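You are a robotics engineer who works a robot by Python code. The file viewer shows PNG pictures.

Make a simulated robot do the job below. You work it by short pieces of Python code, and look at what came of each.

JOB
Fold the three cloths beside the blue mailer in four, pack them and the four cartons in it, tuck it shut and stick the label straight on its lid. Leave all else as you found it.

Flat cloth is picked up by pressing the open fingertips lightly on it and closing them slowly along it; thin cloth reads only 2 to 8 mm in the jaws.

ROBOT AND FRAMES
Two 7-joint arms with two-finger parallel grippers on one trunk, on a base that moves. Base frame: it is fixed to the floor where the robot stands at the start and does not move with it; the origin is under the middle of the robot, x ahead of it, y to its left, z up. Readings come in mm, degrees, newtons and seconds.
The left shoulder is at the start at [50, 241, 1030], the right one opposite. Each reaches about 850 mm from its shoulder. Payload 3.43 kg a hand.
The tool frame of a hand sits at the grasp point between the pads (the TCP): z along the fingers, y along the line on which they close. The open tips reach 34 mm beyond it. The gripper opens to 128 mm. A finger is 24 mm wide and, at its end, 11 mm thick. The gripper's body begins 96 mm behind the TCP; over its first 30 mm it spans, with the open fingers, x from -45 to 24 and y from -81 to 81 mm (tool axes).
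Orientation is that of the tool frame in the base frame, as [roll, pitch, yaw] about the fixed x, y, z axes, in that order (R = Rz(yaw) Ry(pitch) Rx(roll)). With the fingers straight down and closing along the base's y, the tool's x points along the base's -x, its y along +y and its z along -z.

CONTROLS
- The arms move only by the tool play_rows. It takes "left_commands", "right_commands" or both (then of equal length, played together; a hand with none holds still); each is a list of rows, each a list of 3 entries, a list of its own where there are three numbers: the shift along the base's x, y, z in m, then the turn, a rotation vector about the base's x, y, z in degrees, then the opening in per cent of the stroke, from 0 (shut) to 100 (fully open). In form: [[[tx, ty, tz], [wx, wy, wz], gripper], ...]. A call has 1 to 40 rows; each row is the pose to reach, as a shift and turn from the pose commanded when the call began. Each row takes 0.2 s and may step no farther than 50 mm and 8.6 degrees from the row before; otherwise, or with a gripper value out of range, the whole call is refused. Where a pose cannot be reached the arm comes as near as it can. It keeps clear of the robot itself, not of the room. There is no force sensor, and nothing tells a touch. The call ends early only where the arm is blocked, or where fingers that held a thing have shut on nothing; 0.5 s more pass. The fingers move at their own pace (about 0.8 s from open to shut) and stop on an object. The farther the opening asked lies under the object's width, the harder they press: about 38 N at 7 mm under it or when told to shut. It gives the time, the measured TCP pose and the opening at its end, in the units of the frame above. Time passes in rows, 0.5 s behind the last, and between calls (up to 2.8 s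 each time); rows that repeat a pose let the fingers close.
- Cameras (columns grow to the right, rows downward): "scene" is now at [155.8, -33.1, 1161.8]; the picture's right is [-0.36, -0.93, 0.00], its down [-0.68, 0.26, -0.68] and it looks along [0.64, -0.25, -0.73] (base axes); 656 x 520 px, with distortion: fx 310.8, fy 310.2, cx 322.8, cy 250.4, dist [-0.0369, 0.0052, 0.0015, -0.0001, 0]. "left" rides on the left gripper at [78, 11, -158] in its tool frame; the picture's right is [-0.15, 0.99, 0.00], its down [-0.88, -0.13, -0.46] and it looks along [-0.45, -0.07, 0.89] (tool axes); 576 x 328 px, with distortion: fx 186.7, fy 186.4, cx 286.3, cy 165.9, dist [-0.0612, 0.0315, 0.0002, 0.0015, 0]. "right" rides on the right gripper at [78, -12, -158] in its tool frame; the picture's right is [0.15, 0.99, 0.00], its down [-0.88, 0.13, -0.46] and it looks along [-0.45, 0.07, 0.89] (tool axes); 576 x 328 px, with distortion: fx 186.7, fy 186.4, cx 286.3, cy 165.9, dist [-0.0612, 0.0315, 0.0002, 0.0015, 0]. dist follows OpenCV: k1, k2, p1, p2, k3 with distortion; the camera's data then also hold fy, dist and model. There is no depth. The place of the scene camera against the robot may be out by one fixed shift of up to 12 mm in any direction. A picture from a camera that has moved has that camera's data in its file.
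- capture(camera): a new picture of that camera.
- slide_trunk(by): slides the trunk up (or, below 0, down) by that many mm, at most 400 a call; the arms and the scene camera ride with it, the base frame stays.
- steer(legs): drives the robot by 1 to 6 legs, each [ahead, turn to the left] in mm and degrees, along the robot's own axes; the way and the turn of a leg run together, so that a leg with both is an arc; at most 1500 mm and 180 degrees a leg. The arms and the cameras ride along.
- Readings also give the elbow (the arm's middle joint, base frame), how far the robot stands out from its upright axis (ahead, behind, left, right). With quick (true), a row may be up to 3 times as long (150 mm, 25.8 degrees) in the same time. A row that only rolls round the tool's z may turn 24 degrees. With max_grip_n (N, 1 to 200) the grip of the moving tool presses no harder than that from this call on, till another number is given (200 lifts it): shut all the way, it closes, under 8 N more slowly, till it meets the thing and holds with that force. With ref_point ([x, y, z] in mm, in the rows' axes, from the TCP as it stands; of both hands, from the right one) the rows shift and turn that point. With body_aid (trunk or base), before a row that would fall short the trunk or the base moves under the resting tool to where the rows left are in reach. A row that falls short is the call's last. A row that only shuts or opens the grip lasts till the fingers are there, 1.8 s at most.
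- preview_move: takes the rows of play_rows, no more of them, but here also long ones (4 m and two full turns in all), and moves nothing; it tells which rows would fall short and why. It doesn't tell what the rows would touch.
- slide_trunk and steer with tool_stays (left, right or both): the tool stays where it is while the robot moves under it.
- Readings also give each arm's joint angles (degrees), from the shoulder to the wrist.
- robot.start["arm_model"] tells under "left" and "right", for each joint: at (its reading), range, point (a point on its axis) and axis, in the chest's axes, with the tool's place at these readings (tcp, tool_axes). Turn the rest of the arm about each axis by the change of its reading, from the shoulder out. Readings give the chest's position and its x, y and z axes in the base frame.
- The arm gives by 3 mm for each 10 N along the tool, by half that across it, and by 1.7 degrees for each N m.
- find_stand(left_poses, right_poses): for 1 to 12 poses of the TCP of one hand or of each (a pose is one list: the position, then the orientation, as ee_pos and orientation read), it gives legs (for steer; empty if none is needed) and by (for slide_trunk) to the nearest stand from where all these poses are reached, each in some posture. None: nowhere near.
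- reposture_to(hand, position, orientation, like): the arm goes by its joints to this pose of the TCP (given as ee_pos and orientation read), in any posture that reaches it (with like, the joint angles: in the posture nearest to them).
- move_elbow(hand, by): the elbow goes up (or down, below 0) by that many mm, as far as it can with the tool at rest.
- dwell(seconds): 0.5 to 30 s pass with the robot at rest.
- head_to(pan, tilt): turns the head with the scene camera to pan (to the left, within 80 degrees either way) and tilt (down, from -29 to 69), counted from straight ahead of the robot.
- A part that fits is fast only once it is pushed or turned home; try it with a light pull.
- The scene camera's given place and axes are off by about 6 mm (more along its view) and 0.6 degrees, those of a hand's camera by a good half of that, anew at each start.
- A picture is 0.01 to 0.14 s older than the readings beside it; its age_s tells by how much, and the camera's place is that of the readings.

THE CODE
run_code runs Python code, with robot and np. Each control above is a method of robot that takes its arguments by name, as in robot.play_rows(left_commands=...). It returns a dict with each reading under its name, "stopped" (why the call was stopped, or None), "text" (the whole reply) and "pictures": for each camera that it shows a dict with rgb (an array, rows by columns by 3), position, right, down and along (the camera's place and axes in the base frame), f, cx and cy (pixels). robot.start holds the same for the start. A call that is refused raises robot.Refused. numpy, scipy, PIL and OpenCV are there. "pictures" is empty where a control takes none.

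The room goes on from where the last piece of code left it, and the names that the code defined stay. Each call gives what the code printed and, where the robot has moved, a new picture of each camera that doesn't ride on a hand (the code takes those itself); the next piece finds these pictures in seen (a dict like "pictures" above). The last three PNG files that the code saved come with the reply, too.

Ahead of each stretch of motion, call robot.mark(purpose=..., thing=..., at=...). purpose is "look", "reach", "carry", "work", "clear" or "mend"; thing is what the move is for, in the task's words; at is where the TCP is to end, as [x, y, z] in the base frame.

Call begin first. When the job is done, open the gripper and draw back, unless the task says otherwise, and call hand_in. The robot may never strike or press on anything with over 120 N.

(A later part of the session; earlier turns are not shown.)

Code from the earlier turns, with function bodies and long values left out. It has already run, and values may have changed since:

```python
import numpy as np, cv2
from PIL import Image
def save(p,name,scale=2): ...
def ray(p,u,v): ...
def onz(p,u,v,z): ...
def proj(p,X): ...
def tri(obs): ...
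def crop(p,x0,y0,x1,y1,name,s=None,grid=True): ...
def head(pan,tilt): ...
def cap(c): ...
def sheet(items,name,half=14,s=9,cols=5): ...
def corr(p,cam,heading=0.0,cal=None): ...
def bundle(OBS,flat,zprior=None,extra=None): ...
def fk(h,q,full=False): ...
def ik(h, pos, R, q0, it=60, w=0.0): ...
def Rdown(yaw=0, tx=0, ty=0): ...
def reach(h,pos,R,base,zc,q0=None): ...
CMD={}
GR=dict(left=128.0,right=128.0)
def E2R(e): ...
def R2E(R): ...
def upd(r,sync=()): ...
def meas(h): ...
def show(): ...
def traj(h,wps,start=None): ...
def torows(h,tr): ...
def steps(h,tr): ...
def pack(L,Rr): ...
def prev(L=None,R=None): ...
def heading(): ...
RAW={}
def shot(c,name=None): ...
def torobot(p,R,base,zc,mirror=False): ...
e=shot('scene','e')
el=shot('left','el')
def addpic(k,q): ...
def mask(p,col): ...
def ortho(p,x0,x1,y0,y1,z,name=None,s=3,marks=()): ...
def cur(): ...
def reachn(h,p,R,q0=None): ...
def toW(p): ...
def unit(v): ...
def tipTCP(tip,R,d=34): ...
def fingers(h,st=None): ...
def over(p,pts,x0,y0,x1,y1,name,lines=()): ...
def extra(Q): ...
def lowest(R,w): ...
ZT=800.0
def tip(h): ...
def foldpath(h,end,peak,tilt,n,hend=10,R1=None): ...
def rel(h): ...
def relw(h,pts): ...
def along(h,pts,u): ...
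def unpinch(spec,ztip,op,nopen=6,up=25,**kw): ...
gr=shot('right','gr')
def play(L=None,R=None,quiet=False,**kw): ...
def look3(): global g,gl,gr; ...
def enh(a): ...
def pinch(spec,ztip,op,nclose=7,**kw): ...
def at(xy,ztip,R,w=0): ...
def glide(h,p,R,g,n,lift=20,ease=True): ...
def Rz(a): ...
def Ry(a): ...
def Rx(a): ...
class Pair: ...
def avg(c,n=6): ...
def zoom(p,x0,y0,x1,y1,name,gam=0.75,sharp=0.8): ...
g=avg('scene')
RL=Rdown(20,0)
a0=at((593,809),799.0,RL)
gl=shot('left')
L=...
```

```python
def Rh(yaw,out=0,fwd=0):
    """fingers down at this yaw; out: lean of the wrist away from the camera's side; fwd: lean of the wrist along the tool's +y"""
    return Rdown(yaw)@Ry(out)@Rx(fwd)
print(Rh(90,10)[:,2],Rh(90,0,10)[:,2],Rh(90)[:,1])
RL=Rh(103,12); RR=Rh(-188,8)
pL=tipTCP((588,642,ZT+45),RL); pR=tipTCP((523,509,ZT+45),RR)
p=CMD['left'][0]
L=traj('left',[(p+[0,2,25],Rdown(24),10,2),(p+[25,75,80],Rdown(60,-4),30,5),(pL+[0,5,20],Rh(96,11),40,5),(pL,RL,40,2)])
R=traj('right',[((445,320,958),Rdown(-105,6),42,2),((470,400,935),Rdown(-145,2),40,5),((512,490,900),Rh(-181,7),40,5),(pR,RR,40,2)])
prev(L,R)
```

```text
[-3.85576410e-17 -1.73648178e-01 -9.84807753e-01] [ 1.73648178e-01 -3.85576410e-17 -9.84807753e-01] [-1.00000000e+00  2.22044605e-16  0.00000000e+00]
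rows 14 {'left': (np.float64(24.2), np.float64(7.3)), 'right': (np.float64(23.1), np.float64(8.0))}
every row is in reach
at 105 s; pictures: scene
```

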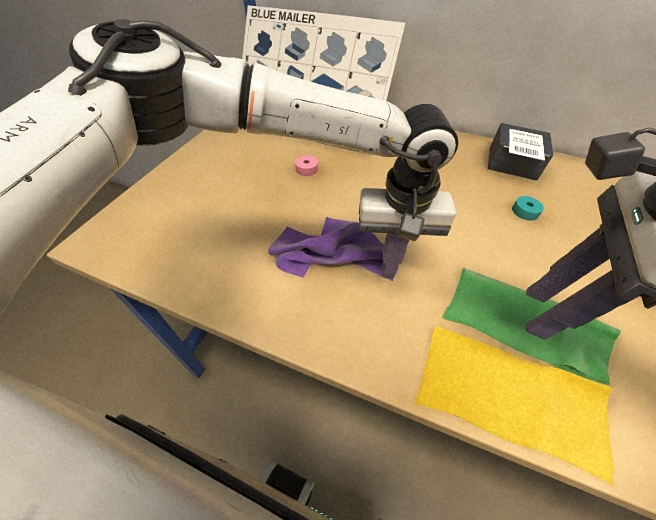

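```python
from scipy.spatial import cKDTree
def boxpts(x,y,z,d=8):
    g_=[np.linspace(a,b,max(2,int(np.ceil((b-a)/d))+1)) for a,b in(x,y,z)]
    P_=np.stack(np.meshgrid(*g_,indexing='ij'),-1).reshape(-1,3)
    m=np.zeros(len(P_),bool)
    for i,(a,b) in enumerate((x,y,z)): m|=np.isclose(P_[:,i],a)|np.isclose(P_[:,i],b)
    return P_[m]
def sph(c,r,n=120):
    i=np.arange(n)+.5;ph=np.arccos(1-2*i/n);th=np.pi*(1+5**.5)*i
    return np.array(c)+r*np.c_[np.cos(th)*np.sin(ph),np.sin(th)*np.sin(ph),np.cos(ph)]
def cyl(r,z0,z1):
    return np.array([[r*np.cos(a),r*np.sin(a),z] for a in np.linspace(0,2*np.pi,24,endpoint=False) for z in np.linspace(z0,z1,6)])
def handpts(h,w):
    s=1 if h=='left' else -1
    P_=[boxpts((-24,24),(-77,77),(-150,-96)),boxpts((-45,-24),(-22,22),(-150,-108)),cyl(40,-205,-150),sph((0,0,-236),56,260),sph((84,11*s,-170),25),boxpts((35,70),(11*s-8,11*s+8),(-180,-168))]
    for k in(-1,1):
        P_+=[boxpts((-12,12),sorted((k*w/2,k*(w/2+11))),(0,34),5),boxpts((-12,12),sorted((k*w/2,k*(w/2+18))),(-110,0),6)]
    return np.vstack(P_)
def handW(h,pose): return pose[0]+handpts(h,pose[2])@pose[1].T
def gap(L,R):
    L=L or [(*CMD['left'],GR['left'])];R=R or [(*CMD['right'],GR['right'])]
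    trs,n=pack(L,R)
    return [round(cKDTree(handW('left',a)).query(handW('right',b))[0].min()) for a,b in zip(trs['left'],trs['right'])]
print(gap(L,R))
if min(gap(L,R))>12:
    robot.mark(purpose='reach',thing='the purple cloth',at=pL.round().tolist())
    play(L,R); look3()
    Image.fromarray(np.hstack([ortho(gl,480,660,560,720,802,s=4),ortho(gr,460,640,440,600,802,s=4)])).save('k1.png'); zoom(g,250,170,450,320,'k2.png')
```

```text
[77, 57, 43, 39, 38, 32, 29, 31, 36, 44, 51, 52, 46, 40]
left pos [585.8 648.3 878.2] err [-0.6 -0.6 -0.1] ang 0.5 w 40.9 q [96, 39, -104, 74, -75, 73, -44] elb [320.0, 847.0, 1154.0]
right pos [517.4 510.9 878.4] err [-0.9  1.2 -0.3] ang 0.2 w 39.7 q [97, -7, -105, 66, -85, 77, 80] elb [368.0, 243.0, 1166.0]
t 108.9 chest [15.9, 426.9, 1134.8] base [15.6, 426.8, -0.2] stopped None
at 109 s; pictures: scene, k1.png, k2.png
```

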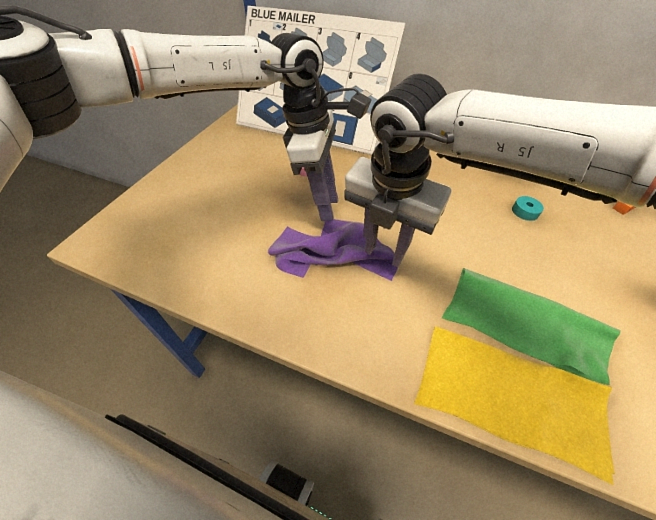

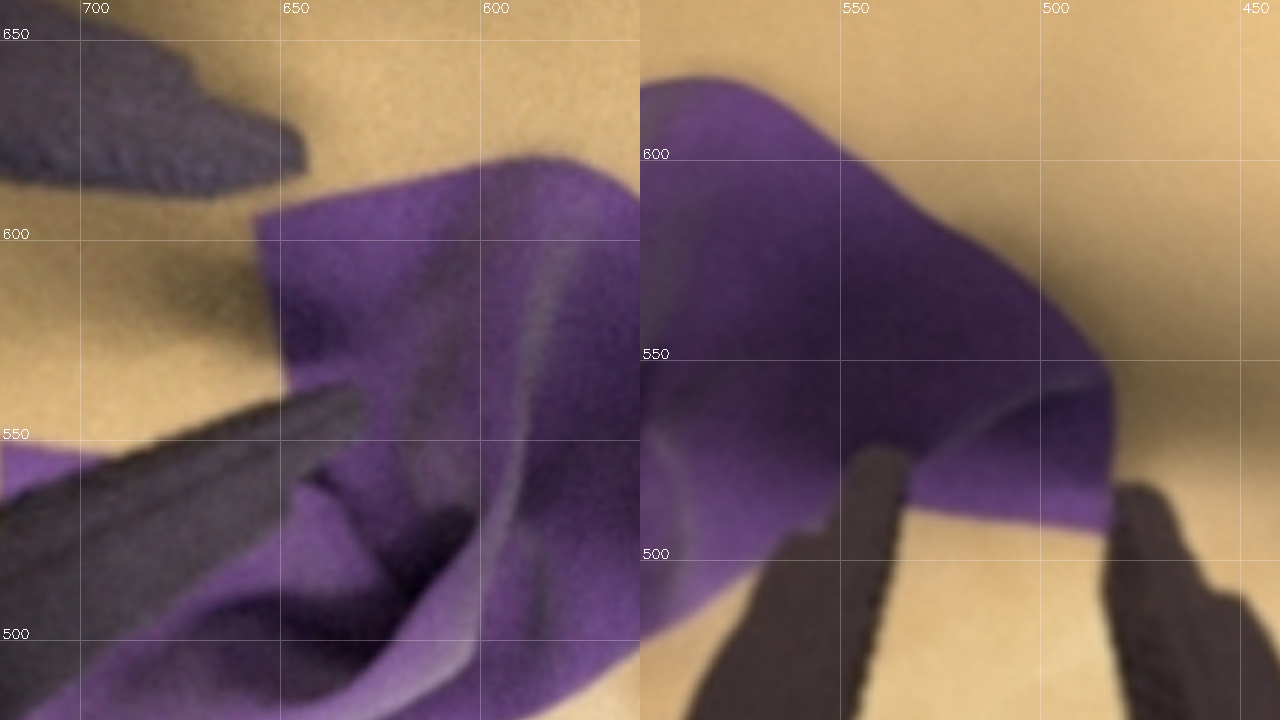

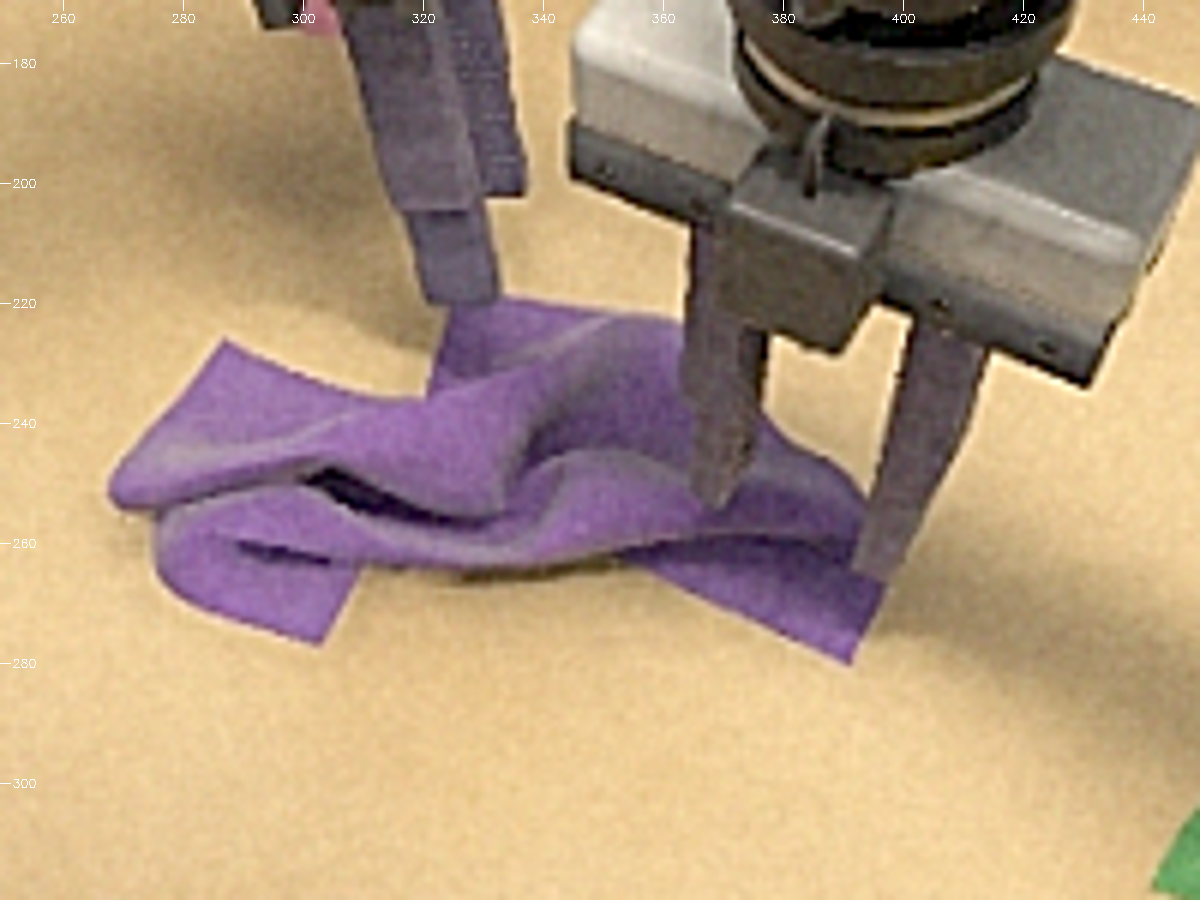

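```python
RL=Rh(102,13); RR=Rh(-188,-1)
o=37
pL=at((583.5,637),798.8,RL,o); pR=at((517,507.5),798.8,RR,o)
def pinch2(h,p,R,o,off,n=8):
    off=np.array(off,float)
    tr=traj(h,[(p+off+[0,0,20],R,o,2),(p+off*0.8+[0,0,7],R,o,1),(p+[0,0,5],R,o,2),(p,R,o,2),(p,R,o,1)])
    return tr+[(p,R,o*(1-k/n)) for k in range(1,n+1)]+[(p,R,0)]*2
L=pinch2('left',pL,RL,o,(12,5,0)); R=pinch2('right',pR,RR,o,(-10,-11,0))
print(gap(L,R))
robot.mark(purpose='work',thing='the purple cloth',at=pL.round().tolist())
if min(gap(L,R))>8:
    play(L,R); look3()
    zoom(gl,200,40,400,220,'k1.png');zoom(gr,180,40,380,220,'k3.png'); zoom(g,250,170,450,320,'k2.png')
```

```text
[46, 45, 41, 30, 24, 24, 24, 24, 24, 24, 24, 24, 24, 24, 24, 24, 24, 24]
left pos [581.7 644.  836.2] err [-0.2 -0.5  1.8] ang 0.4 w 1.9 q [91, 39, -106, 75, -76, 67, -46] elb [321.0, 847.0, 1137.0]
right pos [517.4 508.9 835.1] err [-0.2  1.5  2.1] ang 0.4 w 1.9 q [89, -10, -104, 54, -81, 78, 70] elb [367.0, 255.0, 1129.0]
t 114.5 chest [15.4, 426.7, 1136.7] base [15.7, 426.8, -0.2] stopped None
at 115 s; pictures: scene, k1.png, k3.png, k2.png
```

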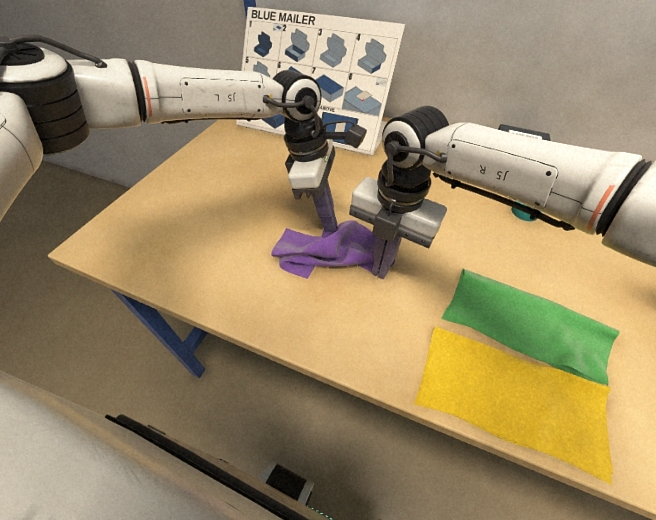

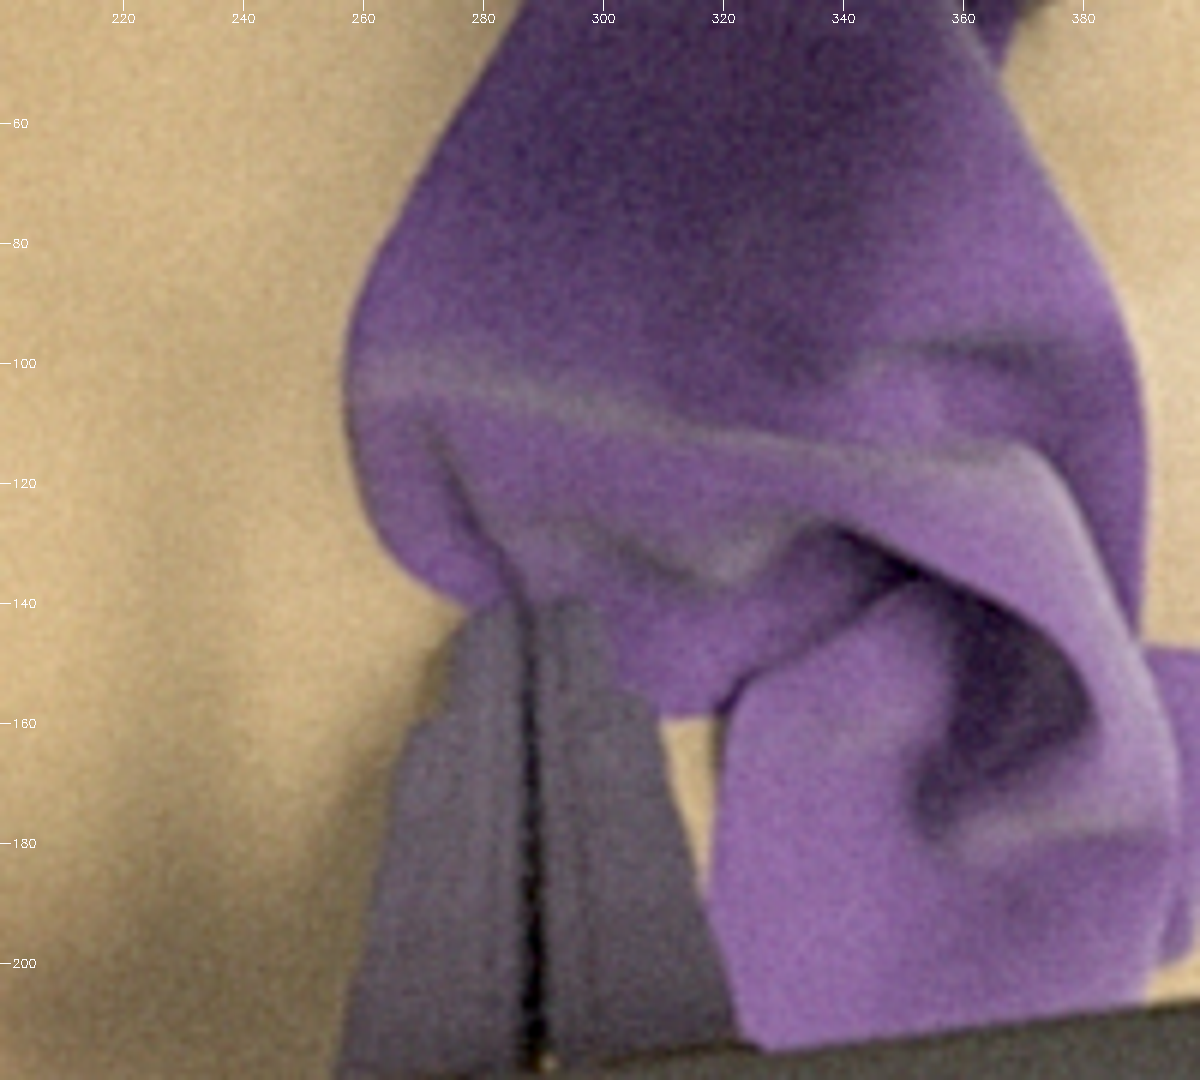

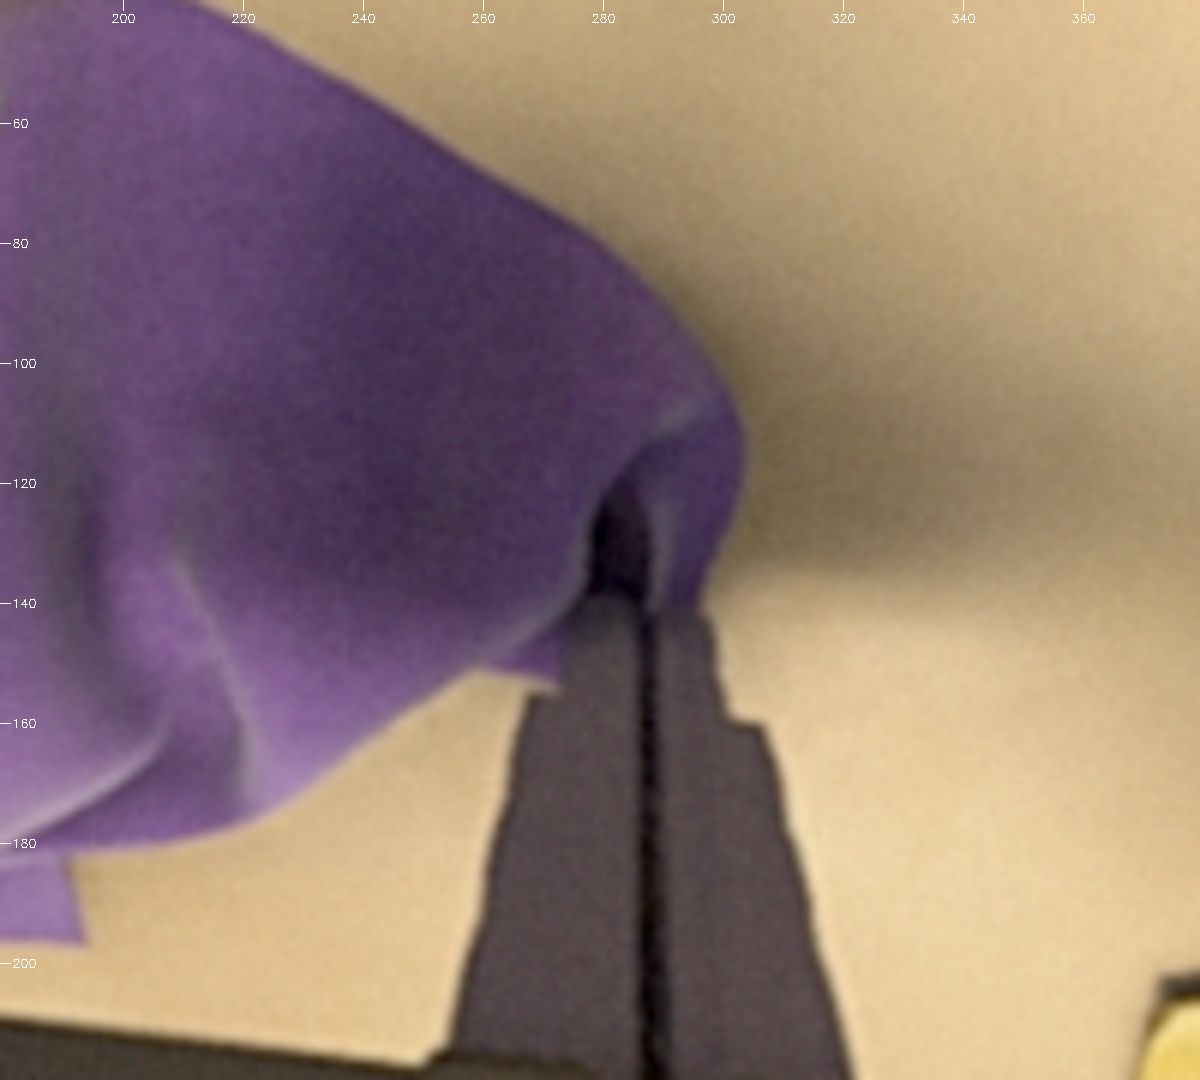

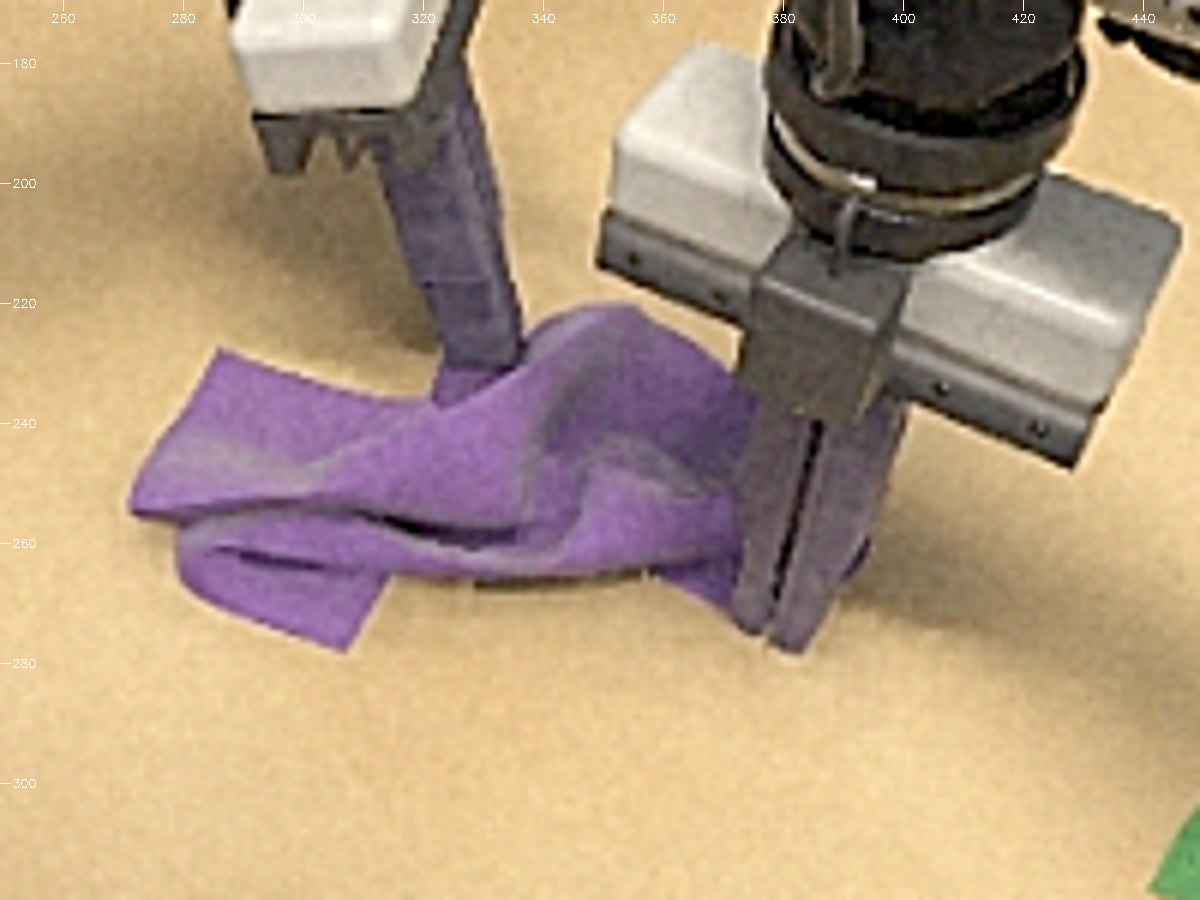

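```python
RL=Rh(90,6); RR=Rh(-90,4)
L=traj('left',[(tipTCP((560,650,ZT+50),Rh(100,13)),Rh(100,13),0,4),(tipTCP((480,676,ZT+160),Rh(95,9)),Rh(95,9),0,5),(tipTCP((390,683,ZT+250),RL),RL,0,6)])
R=traj('right',[(tipTCP((515,478,ZT+50),Rh(-160,2)),Rh(-160,2),0,4),(tipTCP((470,462,ZT+160),Rh(-122,4)),Rh(-122,4),0,5),(tipTCP((390,458,ZT+250),RR),RR,0,6)])
print(gap(L,R)); print([round(np.linalg.norm((a[0]+34*a[1][:,2])-(b[0]+34*b[1][:,2]))) for a,b in zip(L,R)])
robot.mark(purpose='work',thing='the purple cloth',at=L[-1][0].round().tolist())
play(L,R); look3(); save(gl,'k1.png'); save(gr,'k3.png'); zoom(g,100,100,450,400,'k2.png')
```

```text
[32, 39, 48, 53, 53, 53, 54, 54, 51, 49, 48, 47, 45, 45, 44]
[155, 163, 171, 178, 185, 194, 203, 210, 214, 217, 219, 221, 223, 224, 225]
left pos [ 389.6  686.1 1083.7] err [-0.4 -0.5 -0.1] ang 0.4 w 1.9 q [124, 62, -95, 112, -62, 102, -35] elb [207.0, 930.0, 1225.0]
right pos [ 389.5  456.5 1083.7] err [-0.5  0.9 -0.2] ang 0.3 w 1.9 q [112, 10, -81, 92, -68, 98, -4] elb [351.0, 151.0, 1251.0]
t 118.0 chest [16.0, 426.6, 1135.3] base [15.6, 426.8, -0.2] stopped None
at 118 s; pictures: scene, k1.png, k3.png, k2.png
```

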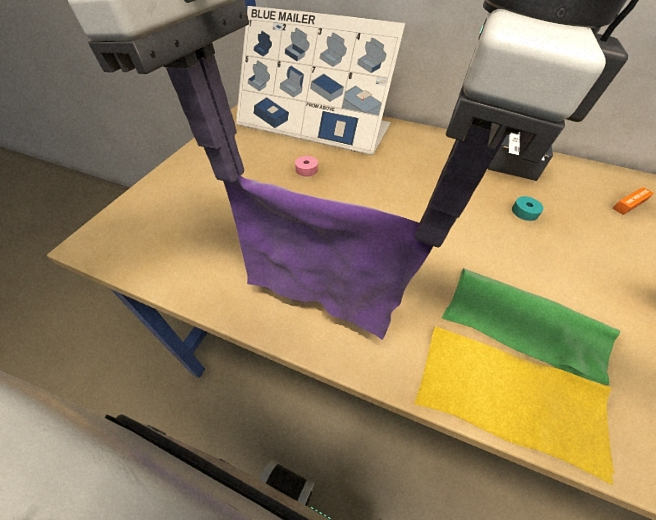

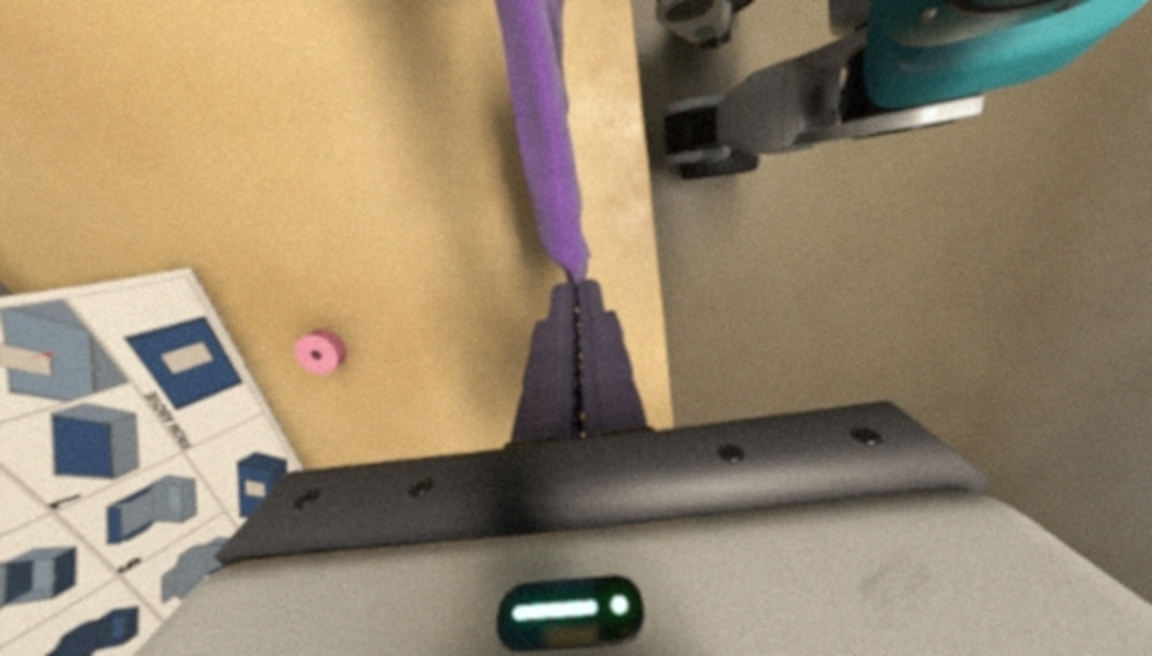

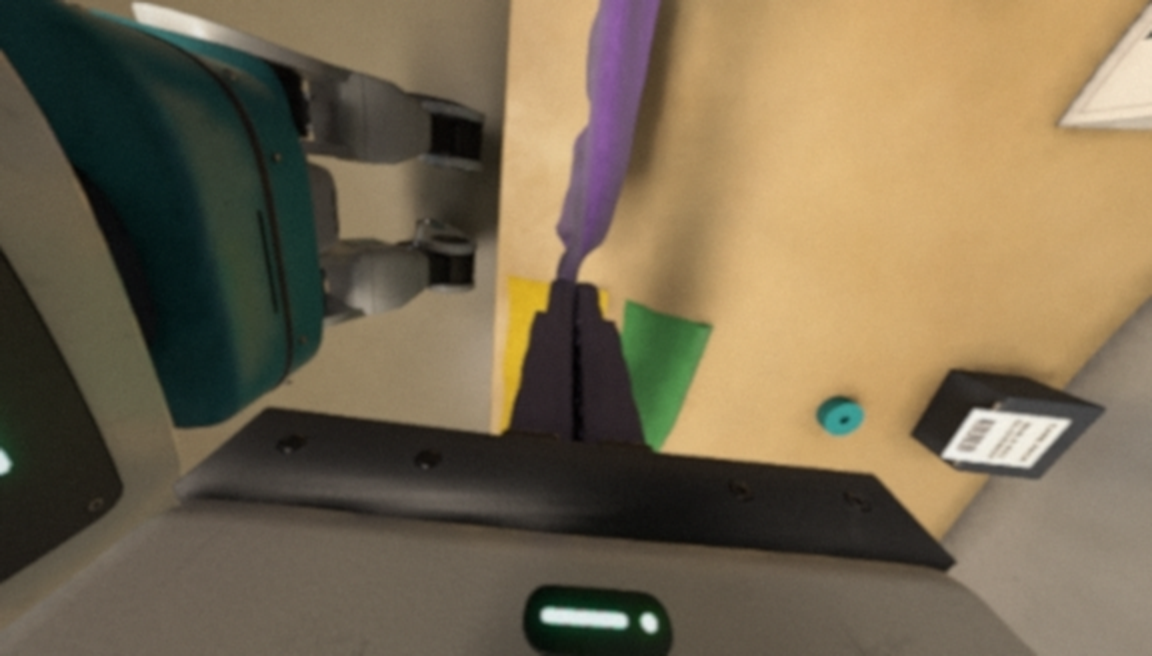

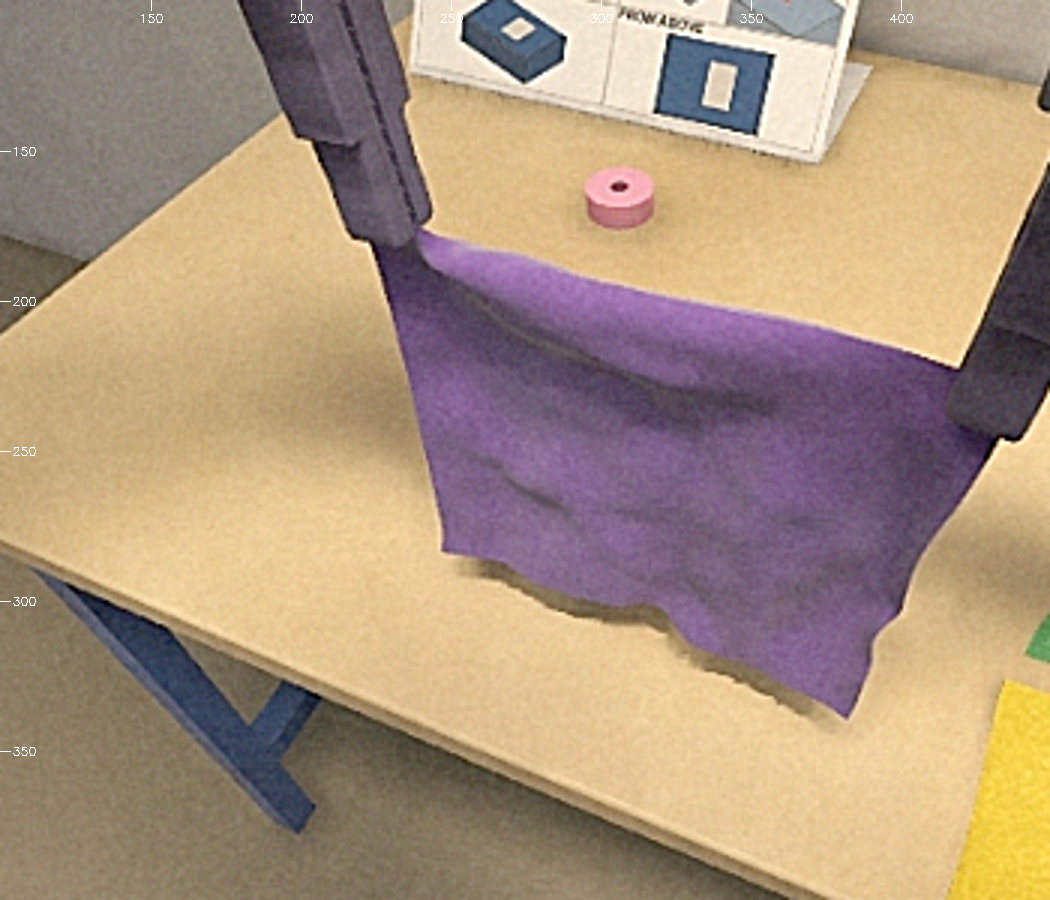

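```python
pr_=Pair(); print(pr_.c,pr_.yaw)
W=[(345,563,242,0,0,3),(338,560,224,0,0,2),(362,560,198,0,0,2),(430,560,130,0,0,3),(510,560,48,0,0,4),(556,560,9,0,0,3)]
L,R=pr_.path(W)
robot.mark(purpose='work',thing='the purple cloth',at=L[-1][0].round().tolist())
play(L,R); look3()
Image.fromarray(np.hstack([ortho(gl,310,620,550,720,802,s=3),ortho(gr,310,620,400,570,802,s=3)])).save('k1.png'); zoom(g,200,160,470,380,'k2.png')
```

```text
[ 390.   570.5 1050. ] -0.0
left pos [555.7 675.4 842.7] err [-0.3 -0.7 -0.1] ang 0.3 w 1.9 q [94, 42, -108, 80, -80, 73, -54] elb [311.0, 859.0, 1148.0]
right pos [555.5 445.6 842.5] err [-0.5  0.5 -0.4] ang 0.3 w 1.9 q [87, 2, -97, 58, -86, 79, -34] elb [375.0, 193.0, 1117.0]
t 121.8 chest [15.8, 426.8, 1135.5] base [15.6, 426.8, -0.2] stopped None
at 122 s; pictures: scene, k1.png, k2.png
```

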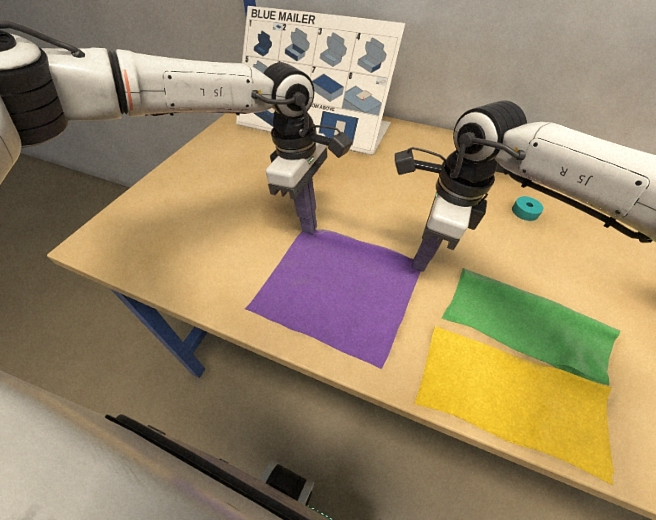

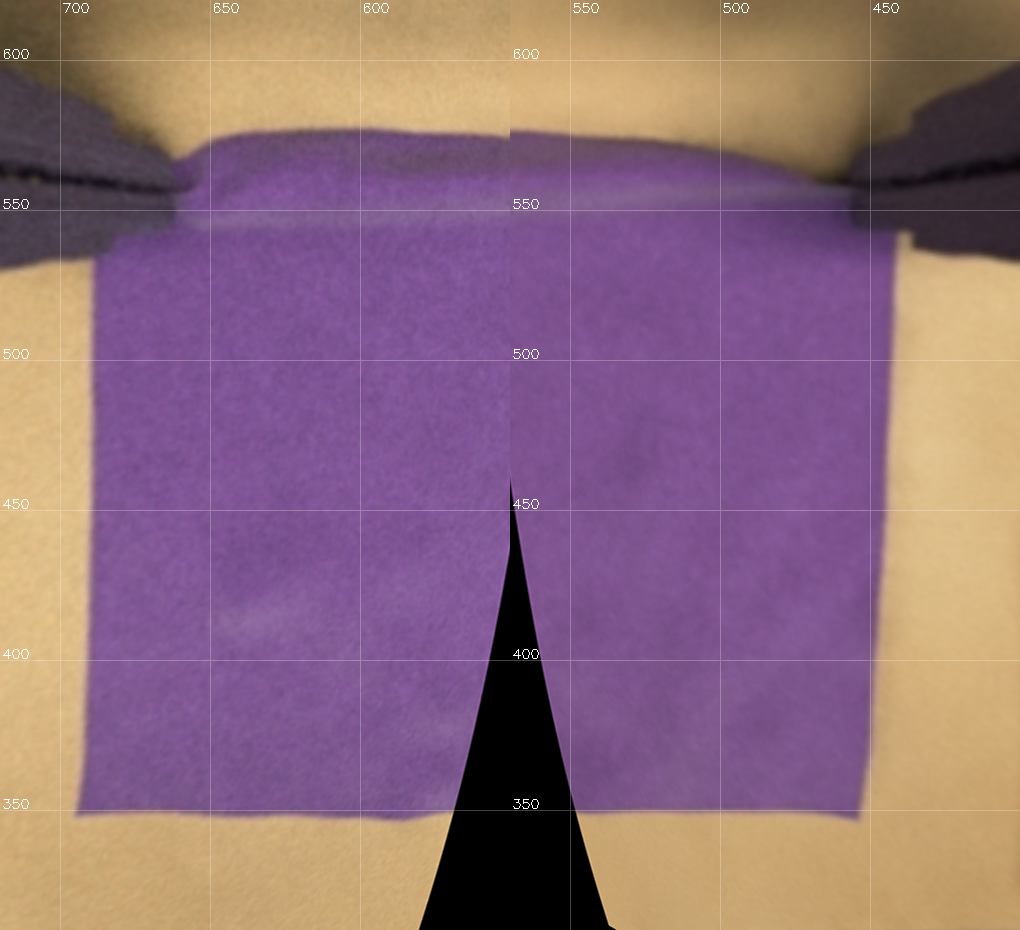

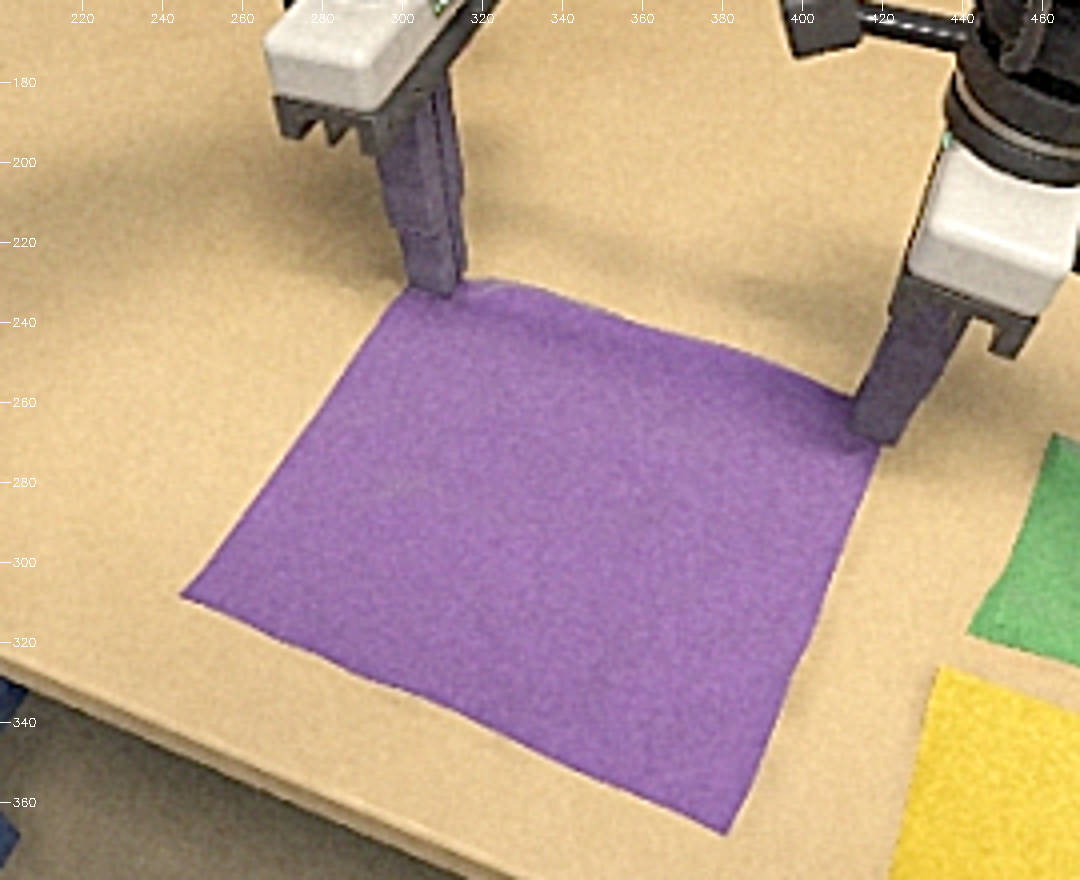

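```python
T={}
for h,yy in(('left',676),('right',458)):
    R_=CMD[h][1];t=tip(h);o=38
    p=at((t[0]-3,t[1]),799.0,R_); p1=p+[o/2,0,0]
    tr=traj(h,[(p+[1,0,4],R_,0,1),(p,R_,0,2)])
    tr+=[(p+(p1-p)*max(0,(k-1))/7,R_,2+(o-2)*k/7) for k in range(1,8)]+[(p1,R_,o),(p1,R_,o)]
    e=at((473,yy),ZT+22,R_,42)
    tr+=traj(h,[(p1+[-2,0,14],R_,o,2),((p1+e)/2+[0,0,20],R_,40,2),(e,R_,42,3)],start=tr[-1])
    T[h]=tr
robot.mark(purpose='work',thing='the purple cloth',at=T['left'][-1][0].round().tolist())
play(T['left'],T['right']); look3()
Image.fromarray(np.hstack([ortho(gl,310,620,550,720,801,s=3),ortho(gr,310,620,400,570,801,s=3)])).save('k1.png'); zoom(g,200,160,470,380,'k2.png')
```

```text
left pos [472.5 679.4 857.4] err [-0.5 -0.2  0.4] ang 0.6 w 40.7 q [100, 54, -110, 104, -84, 72, -42] elb [262.0, 908.0, 1160.0]
right pos [472.9 456.  856.6] err [-0.1  0.4 -0.1] ang 0.3 w 40.9 q [90, 8, -97, 83, -88, 79, -16] elb [374.0, 158.0, 1130.0]
t 130.8 chest [16.0, 426.7, 1134.1] base [15.7, 426.8, -0.2] stopped None
at 131 s; pictures: scene, k1.png, k2.png
```

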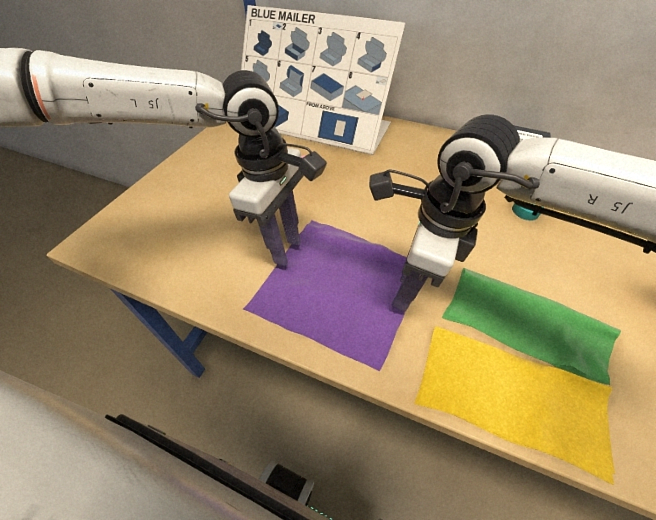

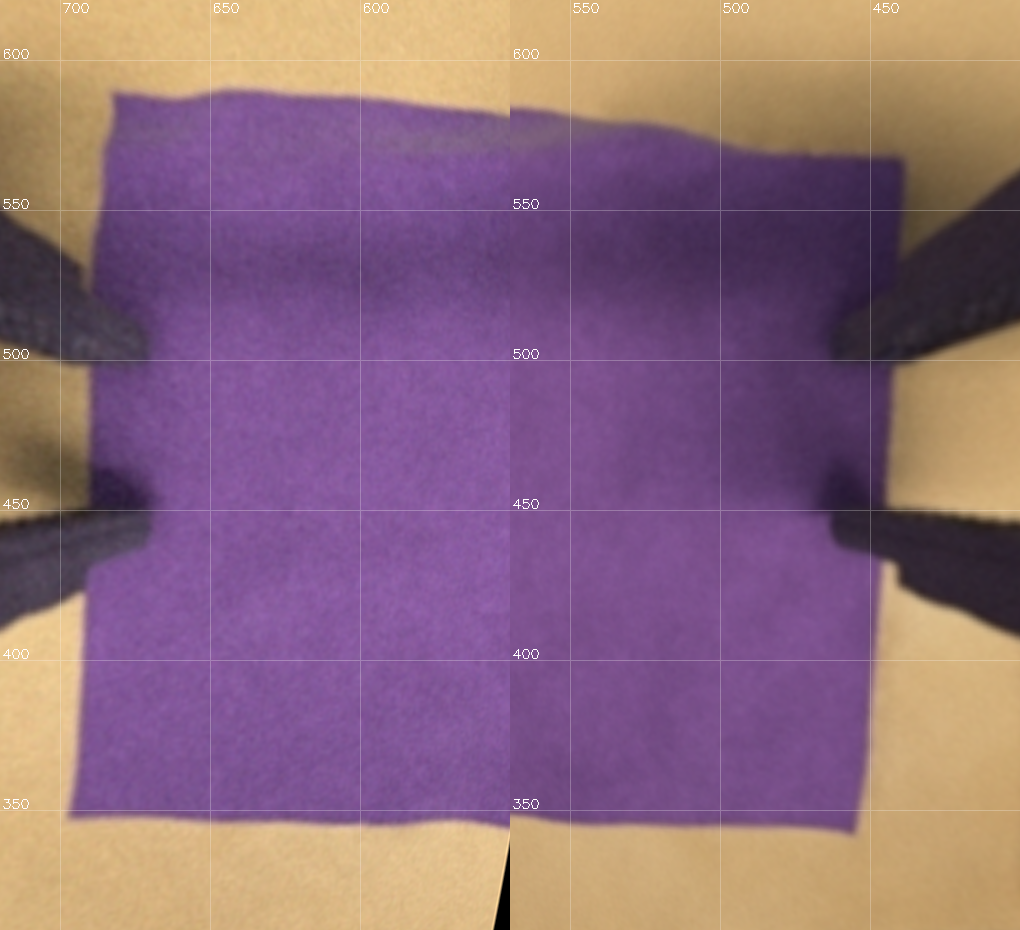

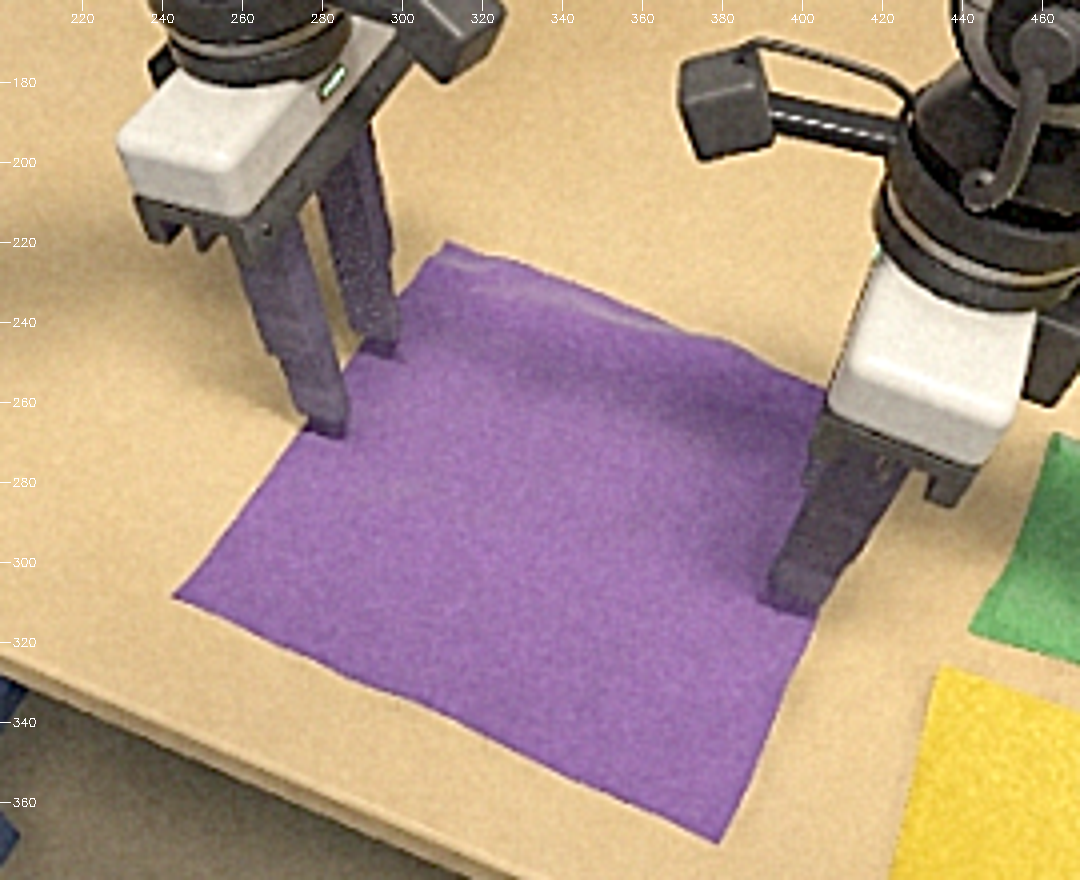

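```python
RL=Rh(88,5); RR=Rh(-92,4)
robot.mark(purpose='work',thing='the purple cloth',at=[471,678,834])
pinch({'left':((471,675),RL),'right':((467,458),RR)},798.8,42,nclose=8)
pr_=Pair(); print(pr_.c,pr_.yaw)
W=[(455,566,35,-1,0,3),(425,560,105,-1,0,3),(412,545,150,0,5,3)]
L,R=pr_.path(W); play(L,R)
look3(); RAW['hl']=gl;RAW['hr']=gr; save(gl,'k1.png'); save(gr,'k3.png'); zoom(g,200,160,470,380,'k2.png')
```

```text
left pos [470.9 677.8 835.5] err [-0.2 -0.2  1.9] ang 0.6 w 1.9 q [97, 53, -111, 103, -86, 71, -44] elb [268.0, 904.0, 1151.0]
right pos [466.6 456.9 835.5] err [-0.3  1.3  2. ] ang 0.4 w 1.9 q [88, 8, -99, 84, -90, 77, -12] elb [374.0, 159.0, 1120.0]
t 135.3 chest [15.4, 426.6, 1134.1] base [15.7, 426.8, -0.2] stopped None
[469.         566.5        799.66301719] -1.0560238059975422
left pos [414.6 656.5 984. ] err [-0.4  0.   0.2] ang 0.3 w 1.9 q [114, 55, -103, 111, -69, 90, -36] elb [246.0, 911.0, 1207.0]
right pos [414.5 435.2 984.2] err [-0.4  1.1  0.5] ang 0.2 w 1.9 q [101, 14, -88, 94, -74, 91, -8] elb [365.0, 128.0, 1192.0]
t 137.7 chest [16.0, 426.9, 1134.6] base [15.6, 426.8, -0.2] stopped None
at 138 s; pictures: scene, k1.png, k3.png, k2.png
```

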